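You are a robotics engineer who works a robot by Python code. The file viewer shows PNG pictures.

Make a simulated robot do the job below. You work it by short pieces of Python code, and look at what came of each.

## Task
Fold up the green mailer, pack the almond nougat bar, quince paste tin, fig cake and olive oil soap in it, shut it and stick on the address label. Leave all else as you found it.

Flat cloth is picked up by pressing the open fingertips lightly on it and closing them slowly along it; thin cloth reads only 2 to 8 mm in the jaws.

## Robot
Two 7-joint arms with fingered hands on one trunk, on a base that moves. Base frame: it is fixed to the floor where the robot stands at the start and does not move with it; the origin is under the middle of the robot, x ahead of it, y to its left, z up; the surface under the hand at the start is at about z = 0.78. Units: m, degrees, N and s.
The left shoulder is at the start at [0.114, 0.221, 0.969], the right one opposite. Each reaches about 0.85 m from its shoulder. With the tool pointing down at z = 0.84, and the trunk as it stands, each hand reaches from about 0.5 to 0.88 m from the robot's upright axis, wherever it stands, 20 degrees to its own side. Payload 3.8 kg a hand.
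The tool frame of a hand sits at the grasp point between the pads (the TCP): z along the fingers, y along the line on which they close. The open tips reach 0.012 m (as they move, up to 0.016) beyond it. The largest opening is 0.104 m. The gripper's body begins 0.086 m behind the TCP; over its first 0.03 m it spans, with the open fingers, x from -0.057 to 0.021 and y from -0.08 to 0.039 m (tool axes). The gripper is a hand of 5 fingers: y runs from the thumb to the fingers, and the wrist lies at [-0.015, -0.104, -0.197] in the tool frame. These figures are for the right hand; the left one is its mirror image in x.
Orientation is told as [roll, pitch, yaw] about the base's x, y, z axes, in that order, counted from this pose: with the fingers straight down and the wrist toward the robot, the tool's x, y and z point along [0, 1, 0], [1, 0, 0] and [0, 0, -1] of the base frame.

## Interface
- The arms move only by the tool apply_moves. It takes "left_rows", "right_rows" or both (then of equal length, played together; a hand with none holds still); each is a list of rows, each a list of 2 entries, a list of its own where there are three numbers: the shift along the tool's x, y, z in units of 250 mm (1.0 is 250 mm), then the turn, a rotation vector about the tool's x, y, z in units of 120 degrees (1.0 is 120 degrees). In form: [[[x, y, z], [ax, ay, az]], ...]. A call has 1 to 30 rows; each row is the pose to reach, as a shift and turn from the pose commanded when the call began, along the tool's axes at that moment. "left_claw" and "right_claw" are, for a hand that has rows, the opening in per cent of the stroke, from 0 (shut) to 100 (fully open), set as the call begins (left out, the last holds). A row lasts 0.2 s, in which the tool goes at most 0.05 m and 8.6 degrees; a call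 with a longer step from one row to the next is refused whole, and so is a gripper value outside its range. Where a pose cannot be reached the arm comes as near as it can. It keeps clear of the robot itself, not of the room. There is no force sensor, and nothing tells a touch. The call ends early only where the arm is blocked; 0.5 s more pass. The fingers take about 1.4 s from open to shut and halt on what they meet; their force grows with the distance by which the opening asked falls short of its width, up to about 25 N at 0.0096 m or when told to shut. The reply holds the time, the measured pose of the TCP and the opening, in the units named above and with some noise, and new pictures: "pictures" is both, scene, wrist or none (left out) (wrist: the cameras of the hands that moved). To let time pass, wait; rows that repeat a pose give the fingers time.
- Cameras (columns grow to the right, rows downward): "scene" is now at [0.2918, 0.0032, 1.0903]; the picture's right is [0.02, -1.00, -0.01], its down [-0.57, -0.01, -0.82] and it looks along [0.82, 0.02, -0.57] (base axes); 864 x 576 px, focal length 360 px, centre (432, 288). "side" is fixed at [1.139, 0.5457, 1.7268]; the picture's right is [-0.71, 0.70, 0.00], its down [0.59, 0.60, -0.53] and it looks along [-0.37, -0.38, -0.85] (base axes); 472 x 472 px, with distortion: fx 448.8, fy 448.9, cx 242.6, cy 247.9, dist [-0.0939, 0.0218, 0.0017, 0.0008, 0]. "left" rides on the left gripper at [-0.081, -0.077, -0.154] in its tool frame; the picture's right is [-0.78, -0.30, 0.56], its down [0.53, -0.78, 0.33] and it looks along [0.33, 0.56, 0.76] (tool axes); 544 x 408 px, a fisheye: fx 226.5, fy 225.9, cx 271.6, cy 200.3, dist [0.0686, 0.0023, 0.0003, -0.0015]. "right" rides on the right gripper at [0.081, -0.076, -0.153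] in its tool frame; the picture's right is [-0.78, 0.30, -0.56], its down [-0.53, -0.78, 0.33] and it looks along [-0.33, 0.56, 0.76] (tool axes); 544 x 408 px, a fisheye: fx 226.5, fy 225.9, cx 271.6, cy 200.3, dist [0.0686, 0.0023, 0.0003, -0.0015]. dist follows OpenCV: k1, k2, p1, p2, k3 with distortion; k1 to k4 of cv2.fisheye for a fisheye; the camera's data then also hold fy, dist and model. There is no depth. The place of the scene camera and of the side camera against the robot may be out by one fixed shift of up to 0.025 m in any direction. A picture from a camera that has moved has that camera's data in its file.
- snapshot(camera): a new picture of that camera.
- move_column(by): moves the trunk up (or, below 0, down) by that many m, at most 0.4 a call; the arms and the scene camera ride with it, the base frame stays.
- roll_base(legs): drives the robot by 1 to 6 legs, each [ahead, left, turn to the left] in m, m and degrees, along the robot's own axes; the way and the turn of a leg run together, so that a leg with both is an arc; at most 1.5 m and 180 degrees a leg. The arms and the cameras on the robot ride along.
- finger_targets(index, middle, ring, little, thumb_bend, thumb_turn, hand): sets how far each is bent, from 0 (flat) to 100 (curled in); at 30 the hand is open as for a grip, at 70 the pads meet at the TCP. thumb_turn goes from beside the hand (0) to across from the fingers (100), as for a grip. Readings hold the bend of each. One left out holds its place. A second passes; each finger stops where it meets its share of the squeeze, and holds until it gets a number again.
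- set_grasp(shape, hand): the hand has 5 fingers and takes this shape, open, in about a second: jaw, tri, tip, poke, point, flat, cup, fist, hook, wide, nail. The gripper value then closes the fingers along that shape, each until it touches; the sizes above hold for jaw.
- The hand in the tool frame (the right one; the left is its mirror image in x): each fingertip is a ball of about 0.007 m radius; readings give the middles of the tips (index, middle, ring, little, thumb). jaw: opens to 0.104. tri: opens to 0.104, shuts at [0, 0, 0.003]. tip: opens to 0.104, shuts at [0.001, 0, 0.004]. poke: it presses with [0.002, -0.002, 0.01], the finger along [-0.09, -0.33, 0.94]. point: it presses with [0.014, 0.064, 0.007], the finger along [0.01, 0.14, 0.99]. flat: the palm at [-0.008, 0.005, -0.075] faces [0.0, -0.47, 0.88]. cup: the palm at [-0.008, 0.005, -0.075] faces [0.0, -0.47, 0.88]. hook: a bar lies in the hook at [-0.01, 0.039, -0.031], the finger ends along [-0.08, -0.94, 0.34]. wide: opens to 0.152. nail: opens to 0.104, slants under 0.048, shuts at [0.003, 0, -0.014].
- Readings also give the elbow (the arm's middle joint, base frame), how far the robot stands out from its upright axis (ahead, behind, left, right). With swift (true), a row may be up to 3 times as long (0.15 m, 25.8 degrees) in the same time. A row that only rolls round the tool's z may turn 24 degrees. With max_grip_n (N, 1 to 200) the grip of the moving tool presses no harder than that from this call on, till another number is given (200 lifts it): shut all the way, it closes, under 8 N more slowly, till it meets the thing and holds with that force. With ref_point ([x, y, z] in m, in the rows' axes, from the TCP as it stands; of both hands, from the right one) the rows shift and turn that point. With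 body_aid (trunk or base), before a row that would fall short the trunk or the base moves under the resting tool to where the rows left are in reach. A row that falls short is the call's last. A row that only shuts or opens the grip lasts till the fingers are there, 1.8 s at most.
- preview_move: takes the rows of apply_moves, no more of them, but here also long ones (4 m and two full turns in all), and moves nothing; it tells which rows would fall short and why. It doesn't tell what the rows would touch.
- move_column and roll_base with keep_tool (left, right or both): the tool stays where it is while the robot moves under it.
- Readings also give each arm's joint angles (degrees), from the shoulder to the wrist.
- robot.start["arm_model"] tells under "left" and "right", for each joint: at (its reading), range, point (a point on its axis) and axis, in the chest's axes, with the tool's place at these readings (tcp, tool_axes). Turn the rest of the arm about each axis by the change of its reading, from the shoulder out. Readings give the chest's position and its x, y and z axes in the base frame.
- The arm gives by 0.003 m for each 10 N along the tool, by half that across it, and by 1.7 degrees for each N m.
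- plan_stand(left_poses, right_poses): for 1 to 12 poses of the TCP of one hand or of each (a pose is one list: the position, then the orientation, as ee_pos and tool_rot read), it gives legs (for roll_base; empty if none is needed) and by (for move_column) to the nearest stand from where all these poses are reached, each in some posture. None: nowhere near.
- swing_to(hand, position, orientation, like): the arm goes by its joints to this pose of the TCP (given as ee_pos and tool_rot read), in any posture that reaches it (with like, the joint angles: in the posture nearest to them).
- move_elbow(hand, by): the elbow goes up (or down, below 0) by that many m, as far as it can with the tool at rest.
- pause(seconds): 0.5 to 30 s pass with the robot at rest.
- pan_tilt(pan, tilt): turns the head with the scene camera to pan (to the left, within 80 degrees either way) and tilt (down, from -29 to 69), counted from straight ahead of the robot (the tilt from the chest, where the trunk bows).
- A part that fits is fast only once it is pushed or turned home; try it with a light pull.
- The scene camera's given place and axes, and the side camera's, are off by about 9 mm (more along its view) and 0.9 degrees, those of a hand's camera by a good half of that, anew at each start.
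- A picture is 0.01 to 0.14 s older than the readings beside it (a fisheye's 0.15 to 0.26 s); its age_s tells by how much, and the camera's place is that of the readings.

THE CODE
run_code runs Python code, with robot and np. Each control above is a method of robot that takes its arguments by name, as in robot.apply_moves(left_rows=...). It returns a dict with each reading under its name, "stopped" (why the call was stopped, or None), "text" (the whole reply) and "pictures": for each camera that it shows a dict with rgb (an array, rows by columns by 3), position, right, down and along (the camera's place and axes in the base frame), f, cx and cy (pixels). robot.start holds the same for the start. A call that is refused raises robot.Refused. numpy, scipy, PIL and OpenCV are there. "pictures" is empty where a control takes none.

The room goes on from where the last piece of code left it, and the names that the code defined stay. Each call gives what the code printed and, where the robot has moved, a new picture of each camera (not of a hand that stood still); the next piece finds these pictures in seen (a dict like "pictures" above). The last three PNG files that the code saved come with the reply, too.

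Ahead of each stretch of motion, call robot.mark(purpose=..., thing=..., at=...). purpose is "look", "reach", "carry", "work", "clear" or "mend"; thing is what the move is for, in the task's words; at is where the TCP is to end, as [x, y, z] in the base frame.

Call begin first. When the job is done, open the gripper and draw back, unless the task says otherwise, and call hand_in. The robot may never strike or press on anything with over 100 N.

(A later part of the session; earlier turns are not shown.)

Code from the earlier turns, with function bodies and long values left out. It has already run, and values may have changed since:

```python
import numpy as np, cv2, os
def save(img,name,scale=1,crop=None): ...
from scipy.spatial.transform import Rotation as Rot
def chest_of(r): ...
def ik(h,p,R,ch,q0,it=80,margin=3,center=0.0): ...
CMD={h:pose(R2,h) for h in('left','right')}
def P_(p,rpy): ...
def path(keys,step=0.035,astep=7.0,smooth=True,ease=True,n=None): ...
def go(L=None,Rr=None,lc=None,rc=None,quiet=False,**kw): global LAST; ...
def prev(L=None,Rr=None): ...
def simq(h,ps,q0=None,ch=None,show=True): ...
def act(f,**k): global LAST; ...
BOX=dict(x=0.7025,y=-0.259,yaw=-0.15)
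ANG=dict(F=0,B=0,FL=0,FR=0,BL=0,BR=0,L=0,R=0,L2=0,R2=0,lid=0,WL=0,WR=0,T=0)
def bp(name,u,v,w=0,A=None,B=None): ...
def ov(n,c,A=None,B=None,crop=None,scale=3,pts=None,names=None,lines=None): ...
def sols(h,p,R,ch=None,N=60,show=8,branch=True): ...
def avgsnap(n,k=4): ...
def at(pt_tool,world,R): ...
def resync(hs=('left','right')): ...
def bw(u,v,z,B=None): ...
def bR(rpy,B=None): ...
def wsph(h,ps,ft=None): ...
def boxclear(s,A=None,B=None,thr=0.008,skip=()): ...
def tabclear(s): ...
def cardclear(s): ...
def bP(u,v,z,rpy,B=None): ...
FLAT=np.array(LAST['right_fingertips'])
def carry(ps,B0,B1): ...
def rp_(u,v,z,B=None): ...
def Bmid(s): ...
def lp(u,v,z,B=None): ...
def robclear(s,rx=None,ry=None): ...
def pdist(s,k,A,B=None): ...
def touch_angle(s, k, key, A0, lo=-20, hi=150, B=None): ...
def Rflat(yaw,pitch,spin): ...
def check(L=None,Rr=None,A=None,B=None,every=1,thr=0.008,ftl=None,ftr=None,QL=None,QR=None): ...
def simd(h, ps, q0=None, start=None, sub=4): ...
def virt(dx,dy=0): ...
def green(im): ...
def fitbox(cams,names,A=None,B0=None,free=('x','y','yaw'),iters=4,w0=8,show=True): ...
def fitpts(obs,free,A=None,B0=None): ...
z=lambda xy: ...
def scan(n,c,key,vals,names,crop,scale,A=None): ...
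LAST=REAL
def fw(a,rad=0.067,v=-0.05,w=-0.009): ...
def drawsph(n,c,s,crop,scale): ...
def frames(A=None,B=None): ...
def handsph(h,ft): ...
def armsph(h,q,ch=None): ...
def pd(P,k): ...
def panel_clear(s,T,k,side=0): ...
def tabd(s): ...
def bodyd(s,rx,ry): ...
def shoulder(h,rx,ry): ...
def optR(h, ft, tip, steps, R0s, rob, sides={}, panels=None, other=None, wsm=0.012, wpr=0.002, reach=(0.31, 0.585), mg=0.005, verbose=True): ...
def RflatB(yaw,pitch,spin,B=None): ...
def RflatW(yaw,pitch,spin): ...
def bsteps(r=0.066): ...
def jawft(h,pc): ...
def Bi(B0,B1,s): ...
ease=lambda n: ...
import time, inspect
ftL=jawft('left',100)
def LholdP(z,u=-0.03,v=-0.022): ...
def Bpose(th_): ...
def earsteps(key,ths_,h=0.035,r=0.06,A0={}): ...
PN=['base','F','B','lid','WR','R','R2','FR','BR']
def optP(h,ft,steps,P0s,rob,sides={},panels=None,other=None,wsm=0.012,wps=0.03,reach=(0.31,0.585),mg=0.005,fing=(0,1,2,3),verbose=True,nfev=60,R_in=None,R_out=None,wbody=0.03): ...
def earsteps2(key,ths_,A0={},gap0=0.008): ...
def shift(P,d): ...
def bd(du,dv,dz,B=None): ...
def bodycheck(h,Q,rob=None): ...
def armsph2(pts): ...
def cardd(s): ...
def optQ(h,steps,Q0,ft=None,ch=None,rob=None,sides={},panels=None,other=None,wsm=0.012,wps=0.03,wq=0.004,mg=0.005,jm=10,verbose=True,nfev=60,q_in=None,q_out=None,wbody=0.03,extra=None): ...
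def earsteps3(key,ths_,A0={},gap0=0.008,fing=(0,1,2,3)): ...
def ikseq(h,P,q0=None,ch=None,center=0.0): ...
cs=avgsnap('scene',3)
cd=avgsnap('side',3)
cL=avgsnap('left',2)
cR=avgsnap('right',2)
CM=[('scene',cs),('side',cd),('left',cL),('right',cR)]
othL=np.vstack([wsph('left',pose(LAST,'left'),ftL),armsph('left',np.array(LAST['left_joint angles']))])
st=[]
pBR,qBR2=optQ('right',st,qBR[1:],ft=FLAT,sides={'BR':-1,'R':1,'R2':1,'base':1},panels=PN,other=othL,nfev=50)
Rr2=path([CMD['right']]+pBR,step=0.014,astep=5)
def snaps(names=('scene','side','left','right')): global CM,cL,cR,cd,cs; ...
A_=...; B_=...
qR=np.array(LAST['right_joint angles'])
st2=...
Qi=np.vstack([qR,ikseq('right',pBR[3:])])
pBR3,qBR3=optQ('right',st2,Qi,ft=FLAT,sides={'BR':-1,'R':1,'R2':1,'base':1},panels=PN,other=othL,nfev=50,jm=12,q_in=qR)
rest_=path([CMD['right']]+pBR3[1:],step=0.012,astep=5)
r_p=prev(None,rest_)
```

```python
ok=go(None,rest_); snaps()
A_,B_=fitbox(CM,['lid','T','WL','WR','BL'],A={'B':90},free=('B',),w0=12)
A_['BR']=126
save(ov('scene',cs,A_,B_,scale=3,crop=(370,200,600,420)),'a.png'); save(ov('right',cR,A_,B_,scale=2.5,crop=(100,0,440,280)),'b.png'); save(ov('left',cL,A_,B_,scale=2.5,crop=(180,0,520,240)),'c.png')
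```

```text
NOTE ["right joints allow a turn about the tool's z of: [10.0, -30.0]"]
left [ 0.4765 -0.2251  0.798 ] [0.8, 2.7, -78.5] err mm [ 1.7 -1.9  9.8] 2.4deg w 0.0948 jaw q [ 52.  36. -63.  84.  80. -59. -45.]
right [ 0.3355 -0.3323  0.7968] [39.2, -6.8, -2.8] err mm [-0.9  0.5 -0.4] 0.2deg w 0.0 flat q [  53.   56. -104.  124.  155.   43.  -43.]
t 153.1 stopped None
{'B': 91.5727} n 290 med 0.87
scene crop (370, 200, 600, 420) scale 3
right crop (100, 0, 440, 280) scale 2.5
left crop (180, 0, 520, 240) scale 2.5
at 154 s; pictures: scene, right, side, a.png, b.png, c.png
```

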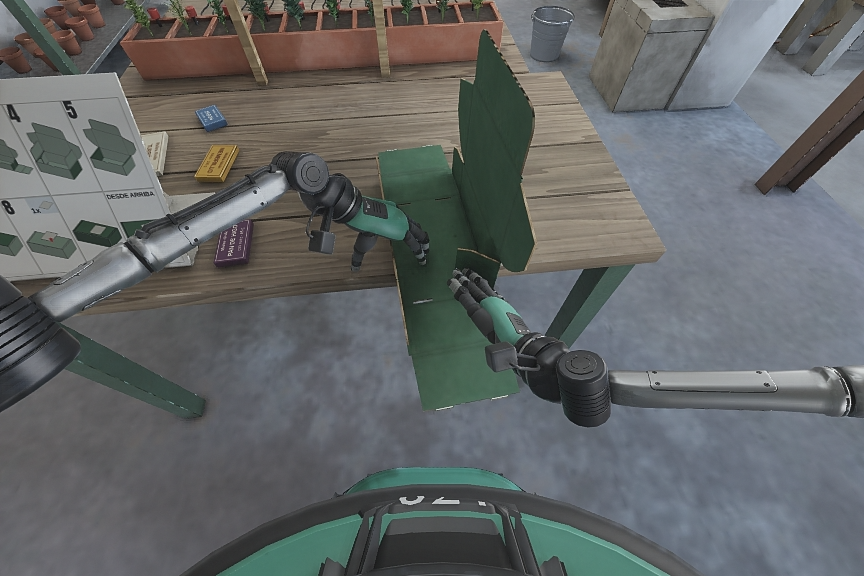

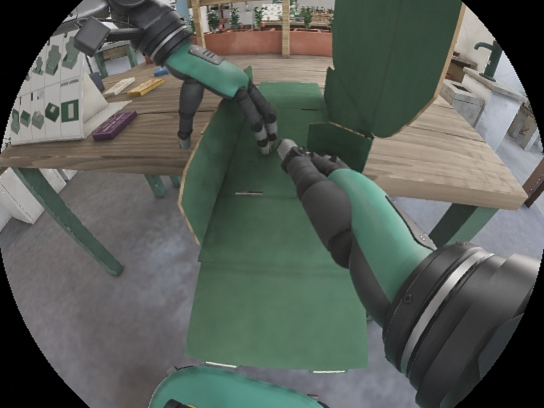

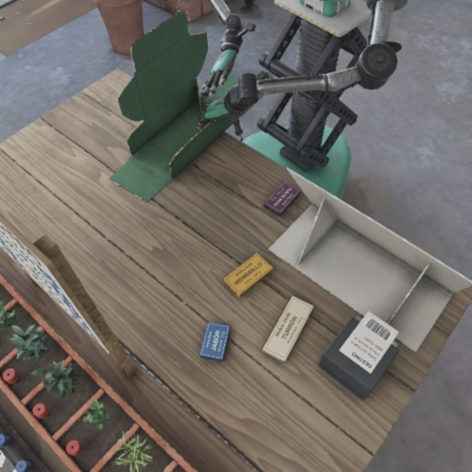

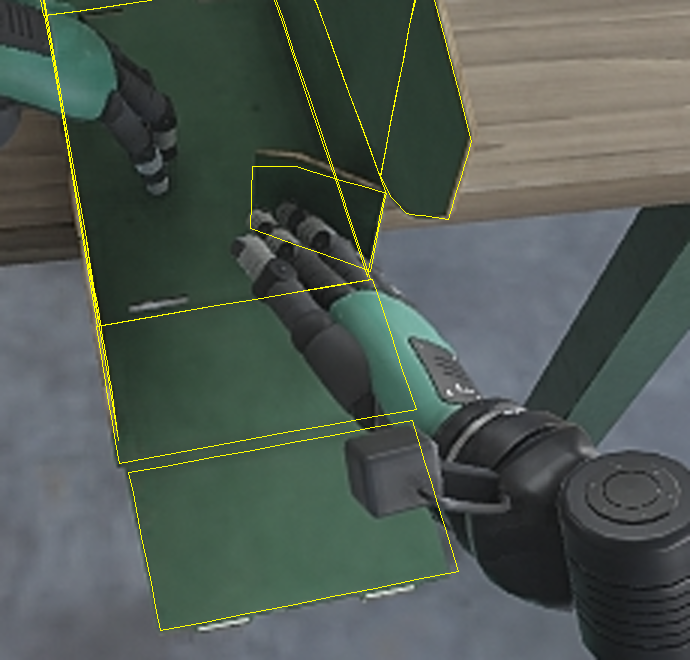

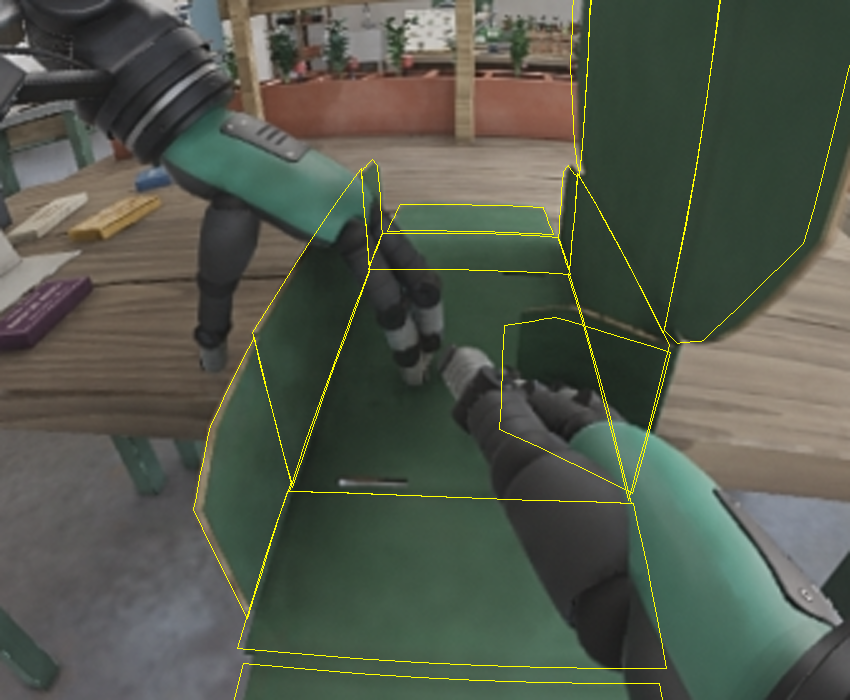

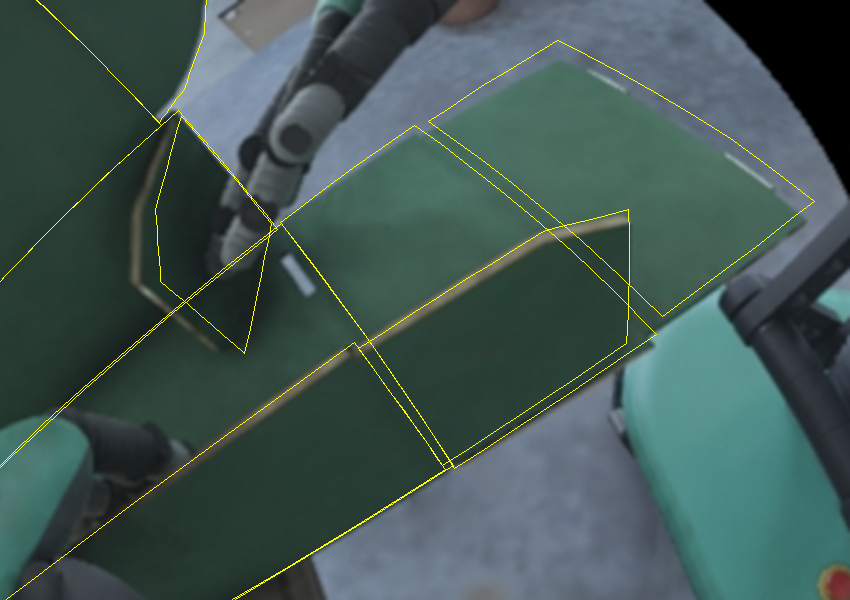

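```python
Rb=path([CMD['right'],shift(pBR3[2],bd(0,-0.004,0.001)),shift(pBR3[1],bd(0.004,-0.022,0.006))],step=0.016)
robot.mark(purpose='clear',thing='green mailer (right back ear)',at=[float(x) for x in Rb[-1][0]])
ok=go(None,Rb); snaps()
A_,B_=fitbox(CM,['lid','T','WL','WR','BL'],A={'B':93},free=('B',),w0=12)
A_['BR']=100
save(ov('scene',cs,A_,B_,scale=3,crop=(370,200,600,420)),'a.png'); save(ov('right',cR,A_,B_,scale=2.5,crop=(100,0,440,280)),'b.png'); save(ov('left',cL,A_,B_,scale=2.5,crop=(180,0,520,240)),'c.png')
```

```text
NOTE ["right joints allow a turn about the tool's z of: [10.0, -30.0]"]
left [ 0.477  -0.2261  0.7972] [0.7, 2.9, -78.5] err mm [ 2.2 -2.9  9. ] 2.2deg w 0.0942 jaw q [ 52.  36. -63.  84.  80. -59. -45.]
right [ 0.279  -0.3589  0.7951] [33.9, -7.8, 7.7] err mm [ 1.  -0.6  0.5] 0.2deg w 0.0 flat q [  54.   65. -109.  131.  151.   37.  -51.]
t 155.8 stopped None
{'B': 89.2842} n 308 med 0.63
scene crop (370, 200, 600, 420) scale 3
right crop (100, 0, 440, 280) scale 2.5
left crop (180, 0, 520, 240) scale 2.5
at 157 s; pictures: scene, right, side, a.png, b.png, c.png
```

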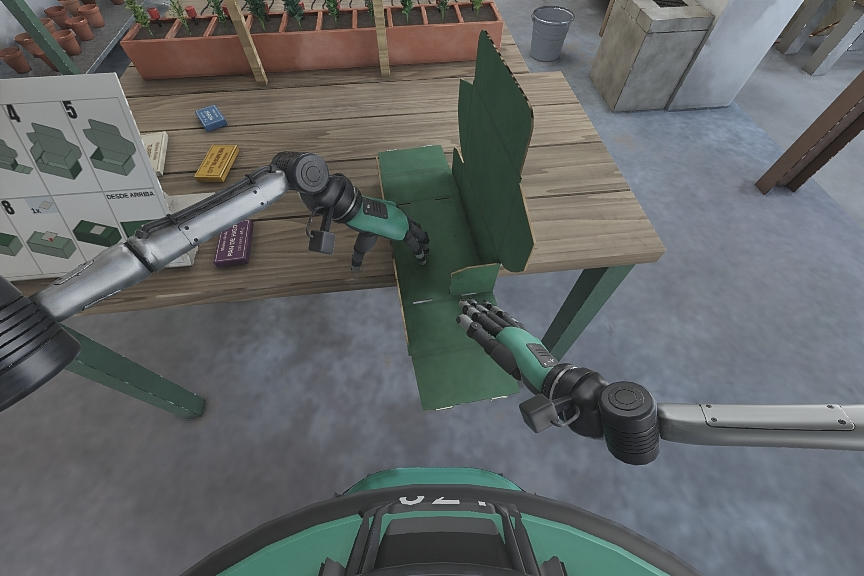

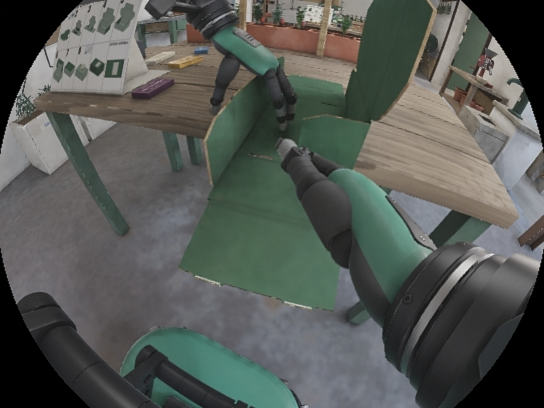

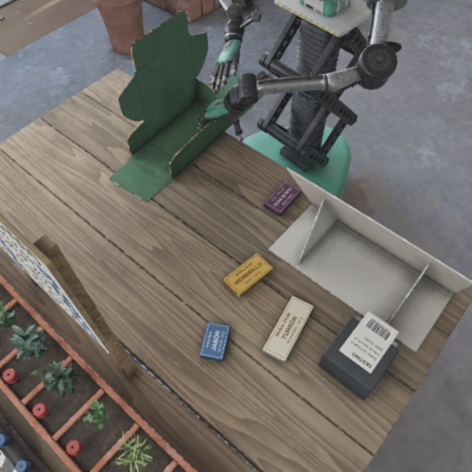

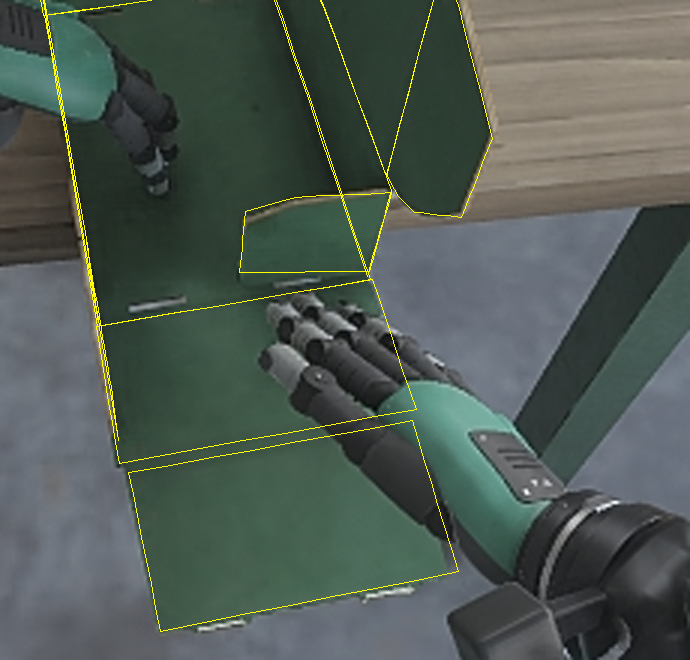

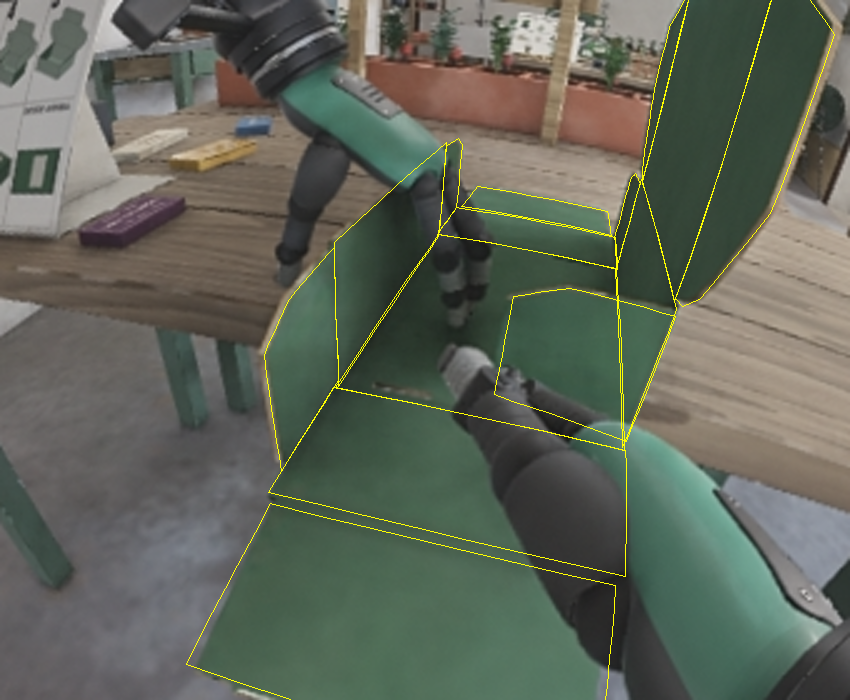

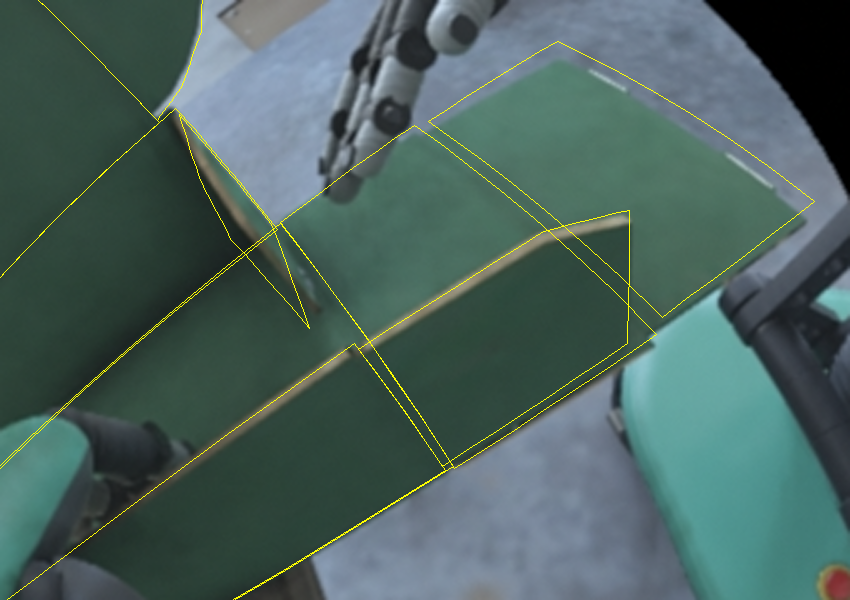

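```python
ANG.update(B=89.5,BR=96)
BV=dict(x=0.5175,y=-0.42,yaw=5.2)
REALBOX=dict(BOX)
def chv(bx,by,dz=0):
    ch=chest_of(LAST); r0=LAST['robot x, y, heading']; return (ch[0]+[bx-r0[0],by-r0[1],dz],ch[1])
ROBV=(0.03,-0.42); CHV=chv(*ROBV)
BOX.update(BV)
def holdL(z,u=-0.02,v=0.05,yaw=-10): return at(ftL[1],bw(u,v,z),bR([0,5,yaw]))
HL=holdL(0.007); qHL,ep,er=ik('left',*HL,CHV,[44,18,-62,100,7,-95,76]); print(np.round(qHL),ep,er)
othV=np.vstack([wsph('left',HL,ftL),armsph('left',qHL,CHV)]); print(boxclear(othV,None,None,0.01))
J55=jawft('right',55); print(J55)
def rstep(al,be,pc,fing=None,thumb=None,side='R',gap=0,A0={}):
    sg=-1 if side=='R' else 1; h='right' if side=='R' else 'left'; con=[]
    if fing: 
        pn,r0,r1=fing; b0=0.1235 if pn==1 else 0.2125
        con.append(dict(panel=side if pn==1 else side+'2',reg=(-0.066,0.05,sg*(b0+r0),sg*(b0+r1)),fing=(0,1,2),gap=gap))
    if thumb: con.append(dict(panel=side,reg=(-0.05,0.04,sg*(0.1235+thumb[0]),sg*(0.1235+thumb[1])),fing=(4,)))
    return dict(A={**A0,side:al,side+'2':be},ft=jawft(h,pc),con=con)
AE={'FR':94}
stR=[rstep(0,0,55,(1,0.055,0.075),gap=0.012,A0=AE),rstep(0,0,55,(1,0.055,0.075),A0=AE),rstep(25,0,55,(1,0.06,0.08),A0=AE),rstep(50,8,55,(2,0.0,0.025),A0=AE),rstep(72,18,55,(2,0.02,0.04),A0=AE),
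     rstep(90,28,55,(2,0.03,0.06),(0.045,0.07),A0=AE),rstep(90,60,55,(2,0.04,0.065),(0.045,0.07),A0=AE),rstep(90,92,55,(2,0.04,0.065),(0.04,0.07),A0=AE),rstep(90,122,55,(2,0.045,0.068),(0.035,0.07),A0=AE),
     rstep(90,148,35,(2,0.045,0.068),(0.03,0.06),A0=AE),rstep(90,178,9,(2,0.045,0.06),(0.025,0.045),A0=AE)]
for s_ in stR[-3:]: s_['skip']=('FR','BR')
def inip(s_,rpy,u=-0.04):
    c=s_['con'][0]; return at(s_['ft'][1],bp(c['panel'],u,(c['reg'][2]+c['reg'][3])/2,-0.0085-c.get('gap',0),s_['A']),bR(rpy))
ini=[inip(s_,r_) for s_,r_ in zip(stR,[[0,-85,40],[0,-85,40],[0,-85,45],[0,-85,55],[0,-80,65],[0,-70,75],[0,-55,80],[0,-35,85],[0,-15,88],[0,-8,90],[0,-8,90]])]
for i_ in (0,5,10): print(i_); _=sols('right',*ini[i_],ch=CHV,N=30,show=5)
```

```text
[ 36.  34. -65. 116.  14. -82.  64.] 3.6134312194265296e-06 0.0003171857258991948
['base:mid+ -1', 'F:thumb- 7']
[[ 0.0059  0.0353  0.0072]
 [-0.0108  0.0356  0.0078]
 [-0.0277  0.0361  0.0039]
 [-0.0426  0.0357 -0.0117]
 [ 0.0004 -0.0364  0.0059]]
0
   none
5
   m 41 [ 33.  49. -58.  72.  -1.  74.  53.] elbow [ 0.18 -0.84  1.02]
   m 41 [ 33.  49. -58.  72.  -1.  74.  53.] elbow [ 0.18 -0.84  1.02]
   m 41 [ 39.  51. -69.  72.   6.  74.  49.] elbow [ 0.19 -0.85  1.04]
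   m 41 [ 28.  46. -49.  72.  -8.  74.  57.] elbow [ 0.17 -0.83  1.01]
   m 41 [ 42.  51. -72.  72.   8.  74.  47.] elbow [ 0.19 -0.85  1.04]
10
   m 54 [ 54.  49. -68.  88. 109. -61. -75.] elbow [ 0.23 -0.84  1.07]
   m 54 [ 56.  50. -71.  88. 110. -59. -75.] elbow [ 0.23 -0.84  1.08]
   m 47 [ 44.  45. -53.  88.  99. -68. -73.] elbow [ 0.22 -0.83  1.04]
   m 45 [ 41.  43. -48.  88. -84.  70. 107.] elbow [ 0.21 -0.82  1.03]
   m 45 [  79.   50. -102.   88.  -50.   48.   96.] elbow [ 0.26 -0.85  1.14]
at 157 s; pictures: none, as the robot has not moved
```

```python
PR=['base','F','B','lid','WR','R','R2','FR','BR']
kw=dict(ch=CHV,rob=ROBV,panels=PR,other=othV,nfev=50)
# roll
stRoll=[rstep(62,0,55,(2,0.02,0.05),gap=0.012,A0=AE),rstep(75,10,55,(2,0.025,0.05),A0=AE)]+stR[5:]
ini=[inip(s_,r_,-0.02) for s_,r_ in zip(stRoll,[[0,-72,70],[0,-72,72],[0,-68,75],[0,-55,80],[0,-35,85],[0,-15,88],[0,-8,90],[0,-8,90]])]
Qi=ikseq('right',ini,q0=[33,49,-58,72,-1,74,53],ch=CHV); print(np.round(Qi))
t0=time.time(); pRoll,qRoll=optQ('right',stRoll,Qi,sides={'R':-1,'R2':-1,'base':1},**kw); print(time.time()-t0)
```

```text
[[ 36.  42. -57.  46.  -0.  91.  53.]
 [ 35.  45. -57.  59.   0.  83.  53.]
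 [ 37.  47. -59.  69.  -3.  73.  55.]
 [ 44.  50. -65.  75. -13.  65.  64.]
 [ 56.  51. -75.  81. -31.  57.  79.]
 [ 69.  50. -86.  86. -51.  53.  97.]
 [ 72.  47. -90.  85. -57.  53. 101.]
 [ 71.  48. -90.  83. -56.  54.  99.]]
   0 [ 0.5   -0.637  0.85 ] [ -0. -72.  76.] q [ 36.  42. -57.  46.  -0.  91.  53.] mid [-0.021 -0.247] {'R2': 2.8, 'e2': -1.8}
   1 [ 0.496 -0.596  0.872] [  0. -72.  77.] q [ 35.  46. -57.  59.  -0.  83.  53.] mid [-0.021 -0.249] {'R2': 2.8, 'e2': -1.8}
   2 [ 0.494 -0.548  0.886] [ -0. -68.  81.] q [ 37.  47. -59.  69.  -3.  74.  55.] mid [-0.02  -0.259] thumb [-0.038 -0.192] {'R2': 2.0, 'e2': -1.2}
   3 [ 0.495 -0.539  0.874] [  0. -54.  84.] q [ 44.  51. -65.  74. -13.  65.  64.] idx [-0.034 -0.253] thumb [-0.037 -0.183] {}
   4 [ 0.497 -0.529  0.862] [ -0. -35.  90.] q [ 57.  52. -75.  80. -31.  57.  79.] idx [-0.033 -0.259] thumb [-0.033 -0.178] {}
   5 [ 0.523 -0.526  0.867] [ -5. -16.  93.] q [ 71.  50. -85.  85. -51.  51.  96.] idx [-0.008 -0.253] thumb [-0.005 -0.193] {'R': 7.7, 'R2': 1.4, 'e1': 7.0, 'e2': -27.0, 'e5': -10.0}
   6 [ 0.573 -0.554  0.859] [ -6. -16.  77.] q [ 69.  51. -84.  82. -52.  40. 103.] idx [ 0.046 -0.223] thumb [ 0.036 -0.187] {'B': 6.3, 'lid': 14.8, 'WR': 50.4, 'R': 40.8, 'R2': 20.7, 'e1': 52.4, 'e2': 12.4, 'e4': -5.3, 'e5': -41.9}
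   7 [ 0.549 -0.545  0.86 ] [ -2. -16.  81.] q [ 70.  51. -85.  83. -51.  46. 103.] idx [ 0.018 -0.22 ] thumb [ 0.018 -0.194] {'R': 42.0, 'R2': 62.7, 'e1': 56.9, 'e2': 7.2, 'e4': -38.5, 'e5': -7.4}
  cost 10576.2 turn 83
7.643833875656128
at 157 s; pictures: none, as the robot has not moved
```

```python
for s_ in stRoll: s_['sides']={'R':-1,'R2':-1} if s_['A']['R2']<80 else {}
t0=time.time(); pRoll,qRoll=optQ('right',stRoll,Qi,sides={'base':1},**kw); print(time.time()-t0)
# ear FR with the flat hand
stE=[]
for i_,t_ in enumerate([0,0,30,60,90,110,128]):
    r0=0.045 if t_<50 else 0.053
    stE.append(dict(A={'FR':t_},con=[dict(panel='FR',reg=(-0.079-0.022,-0.079-0.038,-0.1205-r0,-0.1205-0.064),fing=(0,1,2,3),gap=0.012 if i_==0 else 0)]))
ini=[at(FLAT[1],bp('FR',-0.079-0.03,-0.178,-0.0085-s_['con'][0]['gap'],s_['A']),bR([0,-10,y_])) for s_,y_ in zip(stE,[35,35,45,55,65,75,85])]
Qi2=ikseq('right',ini,q0=[52,44,-100,80,30,40,30],ch=CHV); print(np.round(Qi2))
pE,qE=optQ('right',stE,Qi2,ft=FLAT,sides={'FR':-1,'R':1,'R2':1,'base':1},**kw)
stL=[dict(A={**AE,'R':a_},con=[dict(panel='R',reg=(-0.068,0.04,-0.1235-0.055,-0.1235-0.072),fing=(0,1,2,3),gap=0.014 if i_==0 else 0)]) for i_,a_ in enumerate([0,0,20,45,70,90])]
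ini=[at(FLAT[1],bp('R',-0.06,-0.188,-0.0085-s_['con'][0]['gap'],s_['A']),bR([0,p_,y_])) for s_,p_,y_ in zip(stL,[-42,-42,-42,-38,-32,-26],[25,25,30,40,50,60])]
Qi3=ikseq('right',ini,q0=qE[0],ch=CHV); print(np.round(Qi3))
pLf,qLf=optQ('right',stL,Qi3,ft=FLAT,sides={'R':-1,'R2':-1},**kw)
```

```text
0 [ 0.456 -0.641  0.845] [  4. -67.  82.] q [ 37.  47. -61.  51.  -5.  94.  56.] mid [-0.066 -0.238] {}
   1 [ 0.469 -0.603  0.862] [  7. -67.  79.] q [ 37.  48. -61.  59.  -5.  87.  58.] idx [-0.066 -0.237] {}
   2 [ 0.483 -0.549  0.888] [ 10. -67.  76.] q [ 40.  46. -61.  66.  -5.  78.  62.] mid [-0.03 -0.26] thumb [-0.05  -0.194] {}
   3 [ 0.483 -0.539  0.875] [  5. -52.  84.] q [ 46.  51. -67.  74. -15.  67.  68.] mid [-0.03  -0.253] thumb [-0.05  -0.184] {}
   4 [ 0.483 -0.532  0.861] [  3. -37.  88.] q [ 54.  53. -74.  80. -28.  59.  78.] mid [-0.03  -0.255] thumb [-0.049 -0.176] {}
   5 [ 0.48  -0.526  0.839] [  3. -25.  91.] q [ 62.  52. -81.  84. -41.  55.  88.] mid [-0.034 -0.267] thumb [-0.05 -0.16] {}
   6 [ 0.479 -0.533  0.828] [  2. -15.  95.] q [ 67.  50. -87.  85. -50.  55.  95.] mid [-0.038 -0.264] thumb [-0.049 -0.157] {}
   7 [ 0.48  -0.544  0.824] [  2.  -9. 100.] q [ 71.  48. -90.  84. -55.  58.  96.] mid [-0.039 -0.257] thumb [-0.048 -0.16 ] {}
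  cost 27.0 turn 65
25.877565383911133
[[-44.  82.  -1. 125.  35.  -9.  19.]
 [-31.  83. -13. 124.  38. -10.  18.]
 [  7.  80. -42. 113. 102. -17. -49.]
 [ 15.  69. -40. 103. 105. -34. -62.]
 [ 23.  60. -41.  94. 104. -48. -69.]
 [ 30.  53. -43.  86. 104. -59. -77.]
 [ 37.  47. -46.  79. 104. -68. -85.]]
   0 [ 0.358 -0.68   0.768] [-6. -9. 46.] q [-41.  83.  -4. 123.  35.  -8.  12.] mid [-0.101 -0.185] {}
   1 [ 0.375 -0.681  0.777] [-8. -7. 50.] q [-25.  86. -17. 123.  49. -10.  -2.] mid [-0.108 -0.181] {}
   2 [ 0.408 -0.673  0.782] [-8. -7. 58.] q [  2.  79. -35. 116.  84. -21. -42.] mid [-0.111 -0.168] {}
   3 [ 0.447 -0.669  0.785] [-8. -7. 67.] q [ 16.  70. -40. 106.  98. -35. -63.] mid [-0.114 -0.174] {}
   4 [ 0.474 -0.65   0.786] [-8. -7. 78.] q [ 25.  61. -42.  97. 100. -48. -74.] mid [-0.115 -0.174] {}
   5 [ 0.494 -0.635  0.789] [-8. -6. 90.] q [ 34.  53. -44.  87. 101. -61. -85.] mid [-0.117 -0.173] {}
   6 [ 0.507 -0.62   0.788] [ -9.  -6. 101.] q [ 40.  46. -46.  78. 101. -71. -94.] mid [-0.117 -0.173] {'FR': 2.2, 'e2': -1.7}
  cost 36.8 turn 56
[[-11.  47. -34.  85.  26.  32.   6.]
 [-13.  48. -32.  89.  28.  30.   5.]
 [-11.  55. -35.  92.  26.  31.  11.]
 [ -2.  66. -43.  97.  20.  29.  23.]
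 [ 15.  74. -57. 100.   4.  27.  43.]
 [ 33.  74. -69. 100. -20.  31.  66.]]
   0 [ 0.405 -0.633  0.676] [ -2. -41.  34.] q [-11.  49. -36.  86.  25.  31.   7.] mid [-0.068 -0.178] {}
   1 [ 0.405 -0.635  0.69 ] [ -1. -41.  35.] q [-11.  52. -36.  90.  25.  30.   9.] mid [-0.068 -0.178] {}
   2 [ 0.405 -0.642  0.712] [ -1. -39.  41.] q [ -8.  60. -39.  94.  23.  29.  15.] mid [-0.068 -0.178] {}
   3 [ 0.409 -0.641  0.738] [  1. -36.  47.] q [ -0.  67. -46.  97.  17.  28.  27.] mid [-0.065 -0.178] {}
   4 [ 0.41  -0.632  0.759] [  3. -32.  52.] q [ 13.  72. -56. 100.   5.  27.  43.] mid [-0.064 -0.178] {}
   5 [ 0.41  -0.62   0.771] [  5. -29.  56.] q [ 24.  73. -64. 101.  -7.  27.  58.] mid [-0.063 -0.178] {}
  cost 9.9 turn 30
at 157 s; pictures: none, as the robot has not moved
```

```python
BOX.update(REALBOX)
A_,B_=fitbox(CM,['L2','L','R','lid','T','WL','WR','BL','F','FL','FR'],free=('x','y','yaw','B','F'))
BOX.update({k:B_[k] for k in('x','y','yaw')})
Lp=(bw(-0.0805,0.03,0.062),bR([0,0,0]))
Lup=path([CMD['left'],LholdP(0.016),(bw(-0.084,0.0,0.052),bR([0,2,0])),Lp],step=0.014)
park=P_([0.255,-0.60,0.85],[-2,-10,42])
Rpk=path([CMD['right'],P_([0.255,-0.45,0.815],[20,-10,22]),park],step=0.028,astep=6)
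print(len(Lup),len(Rpk)); check(Lup,Rpk,ftl=ftL,ftr=FLAT,thr=0.005); _=prev(Lup,Rpk)
```

```text
{'x': 0.5264, 'y': -0.3068, 'yaw': -79.2847, 'B': 89.2914, 'F': 90.2823} n 693 med 0.38
8 11
left worst 0.0002 0.0 min [ 54.  29. -64.  68.  79. -66. -55.] max [ 60.  35. -59.  83.  87. -61. -44.] end [ 60.  29. -59.  68.  87. -66. -55.]
right worst 0.0001 0.0 min [  43.   68. -116.  133.  151.   -3. -101.] max [ 65. 112. -90. 139. 163.  35. -55.] end [  47.  112.  -91.  137.  158.   -3. -101.]
0 L['base:mid+ -2'] | L tab 1 mid
1 R body 27 cam
2 R body 20 cam
3 R body 22 cam
every row is in reach
left fingertips at the last pose, as now bent (base frame): [[0.546, -0.281, 0.842], [0.562, -0.278, 0.84], [0.579, -0.276, 0.844], [0.593, -0.27, 0.863], [0.53, -0.164, 0.843]]
right fingertips at the last pose, as now bent (base frame): [[0.313, -0.531, 0.887], [0.335, -0.541, 0.884], [0.345, -0.562, 0.892], [0.342, -0.594, 0.9], [0.263, -0.537, 0.905]]
at 159 s; pictures: scene, side
```

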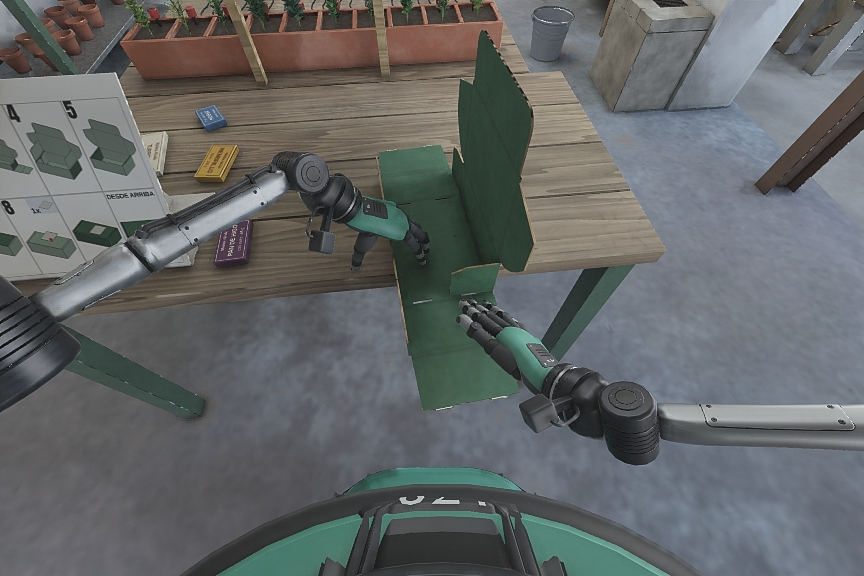

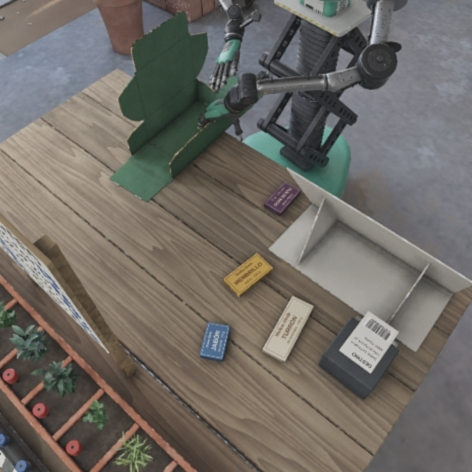

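```python
for pk,mid in [(P_([0.27,-0.58,0.775],[5,-25,42]),P_([0.27,-0.45,0.785],[24,-16,24])),(P_([0.28,-0.58,0.76],[0,-30,45]),P_([0.28,-0.45,0.778],[22,-18,26])),(P_([0.29,-0.60,0.77],[0,-25,50]),P_([0.28,-0.45,0.78],[22,-16,28]))]:
    Rpk=path([CMD['right'],mid,pk],step=0.028,astep=6); Q=simq('right',Rpk); print(np.round(pk[0]+FLAT@pk[1].T,3).tolist()); check(None,Rpk,ftl=ftL,ftr=FLAT,thr=0.005,QR=Q,QL=[np.array(LAST['left_joint angles'])],every=20)
```

```text
right worst 0.0001 0.0 min [  48.   68. -109.  115.   43.   16.  -52.] max [  54.   93. -104.  131.  147.   33.   12.] end [  48.   93. -105.  115.   43.   27.   12.]
[[0.321, -0.522, 0.839], [0.344, -0.53, 0.836], [0.351, -0.553, 0.835], [0.35, -0.585, 0.834], [0.269, -0.533, 0.845]]
0 L['base:idx- -7', 'F:palm+ -4'] | L tab -8 mid
9 L['base:idx- -7', 'F:palm+ -4'] | L tab -8 mid
right worst 0.0001 0.0 min [  47.   67. -109.  110.   50.   18.  -52.] max [  54.   88. -104.  130.  147.   35.    1.] end [  47.   88. -108.  110.   50.   35.    1.]
[[0.322, -0.522, 0.829], [0.346, -0.529, 0.829], [0.353, -0.552, 0.829], [0.353, -0.584, 0.828], [0.27, -0.533, 0.829]]
0 L['base:idx- -7', 'F:palm+ -4'] | L tab -8 mid
9 L['base:idx- -7', 'F:palm+ -4'] | L tab -8 mid
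right worst 0.0001 0.0 min [  47.   67. -110.  109.   29.   12.  -53.] max [  55.   91. -101.  130.  148.   33.   21.] end [  51.   91. -105.  109.   29.   30.   21.]
[[0.331, -0.534, 0.833], [0.355, -0.539, 0.832], [0.364, -0.562, 0.833], [0.367, -0.594, 0.834], [0.28, -0.55, 0.837]]
0 L['base:idx- -7', 'F:palm+ -4'] | L tab -8 mid
10 L['base:idx- -7', 'F:palm+ -4'] | L tab -8 mid
at 159 s; pictures: none, as the robot has not moved
```

```python
park=P_([0.28,-0.58,0.76],[0,-30,45]); Rpk=path([CMD['right'],P_([0.28,-0.45,0.778],[22,-18,26]),park],step=0.028,astep=6)
robot.mark(purpose='reach',thing='green mailer (front wall)',at=[float(x) for x in Lp[0]])
ok=go(Lup,Rpk)
if ok: ok=go([Lp],None,lc=0,max_grip_n=20)
snaps(); print(np.round(np.array(LAST['left_fingertips']),4))
A_,B_=fitbox(CM,['L2','L','R','lid','T','WL','WR','BL','F','FL','FR'],free=('x','y','yaw','B','F'))
save(ov('scene',cs,A_,B_,scale=2),'a.png'); save(ov('left',cL,A_,B_,scale=2),'c.png')
```

```text
NOTE ["left joints allow a turn about the tool's z of: [40.0, -190.0]", "right joints allow a turn about the tool's z of: [100.0, -220.0]"]
left [ 0.5396 -0.2213  0.8434] [-0.1, 0.1, -79.3] err mm [-1.3  0.9 -0.6] 0.1deg w 0.0938 jaw q [ 61.  29. -60.  68.  88. -65. -54.]
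right [ 0.2782 -0.5807  0.7582] [-0.1, -29.9, 45.2] err mm [-1.8 -0.7 -1.8] 0.2deg w 0.0 flat q [  44.   88. -106.  110.   50.   36.    0.]
t 162.5 stopped None
NOTE ["left joints allow a turn about the tool's z of: [40.0, -190.0]"]
left [ 0.5395 -0.2213  0.8433] [-0.1, 0.2, -79.4] err mm [-1.4  0.9 -0.7] 0.3deg w 0.0 jaw q [ 61.  29. -60.  68.  88. -65. -54.]
right [ 0.2781 -0.5805  0.7581] [-0.1, -29.9, 45.2] err mm [-1.9 -0.5 -1.9] 0.2deg w 0.0 flat q [  44.   88. -106.  110.   50.   36.    0.]
t 167.1 stopped None
[[-0.0058  0.0011  0.0048]
 [ 0.0118  0.0028  0.0039]
 [ 0.0265  0.001   0.0006]
 [ 0.042   0.0432 -0.0131]
 [ 0.0001 -0.0105  0.0029]]
{'x': 0.5277, 'y': -0.3045, 'yaw': -78.5429, 'B': 89.1408, 'F': 86.8311} n 790 med 0.66
scene crop (352, 7, 553, 429) scale 2
left crop (0, 0, 544, 338) scale 2
at 167 s; pictures: scene, right, left, side, a.png, c.png
```

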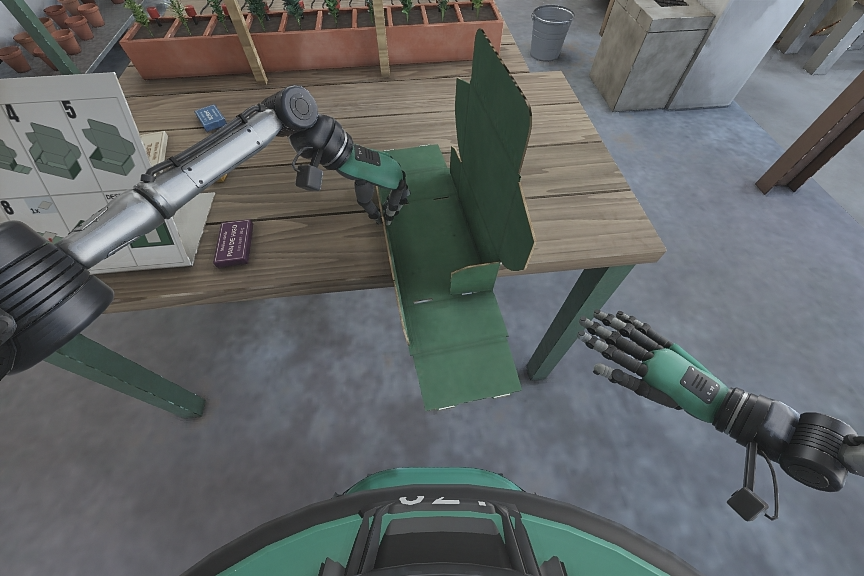

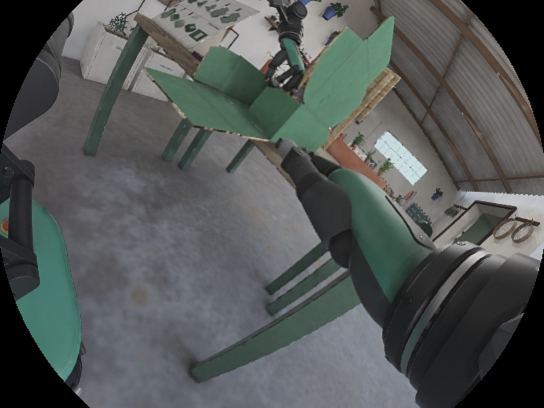

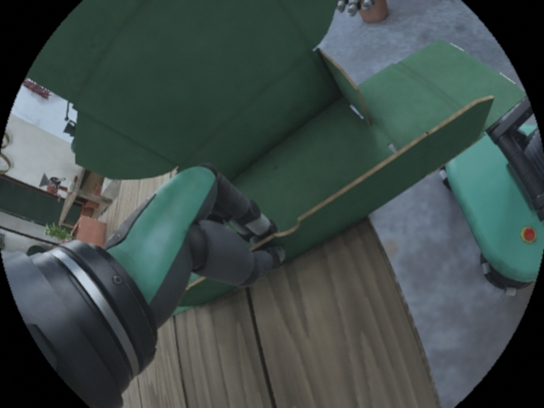

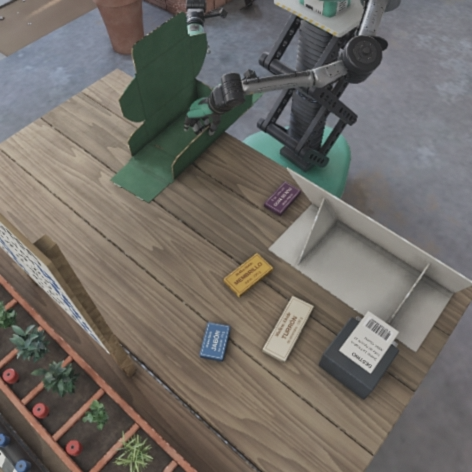

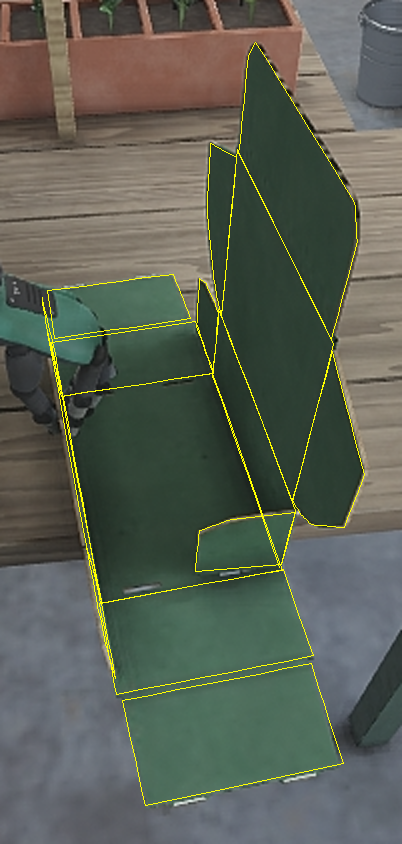

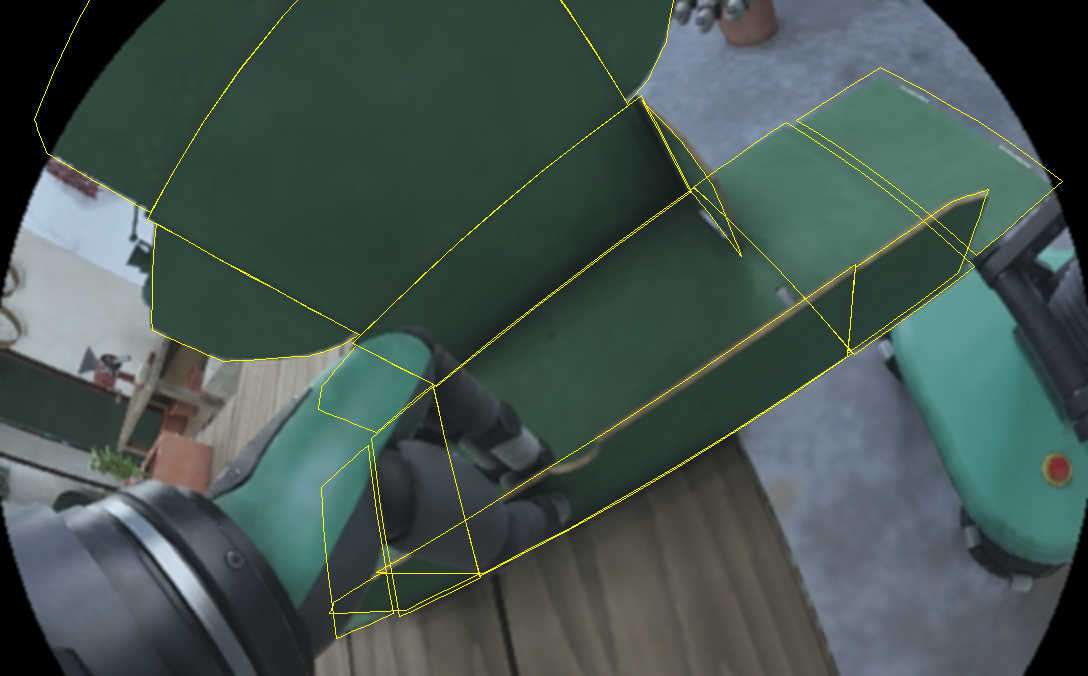

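```python
BOX.update({k:B_[k] for k in('x','y','yaw')})
robot.mark(purpose='carry',thing='green mailer',at=[0.583,-0.332,0.844])
r_b=act(robot.roll_base,legs=[[0.043,-0.111,0]]); print(r_b['text'][:1500]); resync()
snaps()
A_,B_=fitbox(CM,['L2','L','R','lid','T','WL','WR','BL','F','FL','FR'],A={'F':87},B0=dict(x=BOX['x']+0.043,y=BOX['y']-0.111),free=('x','y','yaw','F'),w0=12)
save(ov('scene',cs,A_,B_,scale=2),'a.png'); save(ov('side',cd,A_,B_,scale=3),'b.png')
```

```text
time_s: 168.7
left_ee_pos: [0.5835, -0.3301, 0.8432]
left_tool_rot: [-0.2, 0.2, -79.2]
left_grip_width: 0.0
left_shape: jaw
left_bend: [70.0, 71.0, 72.0, 45.0, 67.0, 100.0]
left_fingertips: [[-0.0062, 0.0021, 0.0044], [0.0098, 0.0014, 0.004], [0.0265, -0.0001, 0.0008], [0.0417, 0.0406, -0.0121], [0.0001, -0.0105, 0.0029]]
left_joint angles: [60.6, 29.0, -60.1, 68.1, 87.8, -65.2, -54.4]
left_elbow: [0.2844, -0.0745, 1.0621]
right_ee_pos: [0.323, -0.6885, 0.7577]
right_tool_rot: [0.1, -30.1, 45.2]
right_grip_width: 0.0
right_shape: flat
right_bend: [0.0, 1.0, 0.0, 0.0, 32.0, 0.0]
right_fingertips: [[0.0121, 0.094, -0.0224], [-0.011, 0.1027, -0.0155], [-0.0326, 0.0985, -0.024], [-0.0548, 0.0762, -0.0349], [0.0403, 0.0571, -0.047]]
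right_joint angles: [44.0, 87.9, -105.6, 109.5, 49.6, 35.7, 0.3]
right_elbow: [0.0731, -0.9256, 1.1701]
trunk travel left (down, up): [-0.277, 0.179]
robot x, y, heading: [0.0225, -0.4137, 0.1]
stands out: [0.628, 0.356, 0.417, 0.576]
chest position: [0.0179, -0.4159, 1.2046]
chest axes: [[0.9962, -0.0011, -0.0868], [0.0012, 1.0, 0.0018], [0.0868, -0.0019, 0.9962]]
head pan, tilt: [0.1, 51.9]
left cmd [ 0.5831 -0.3291  0.8435] [ -0.17   0.15 -79.18] fit 0.0009 n 35 meas [0.5835, -0.3301, 0.8432] [-0.2, 0.2, -79.2]
right cmd [ 0.3217 -0.6882  0.7579] [  0.03 -30.05  45.19] fit 0.0009 n 35 meas [0.323, -0.6885, 0.7577] [0.1, -30.1, 45.2]
{'x': 0.5743, 'y': -0.4101, 'yaw': -74.8305, 'F': 90.724} n 690 med 1.03
scene crop (346, 5, 557, 427) scale 2
side crop (58, 0, 250, 212) scale 3
at 169 s; pictures: scene, right, left, side, a.png, b.png
```

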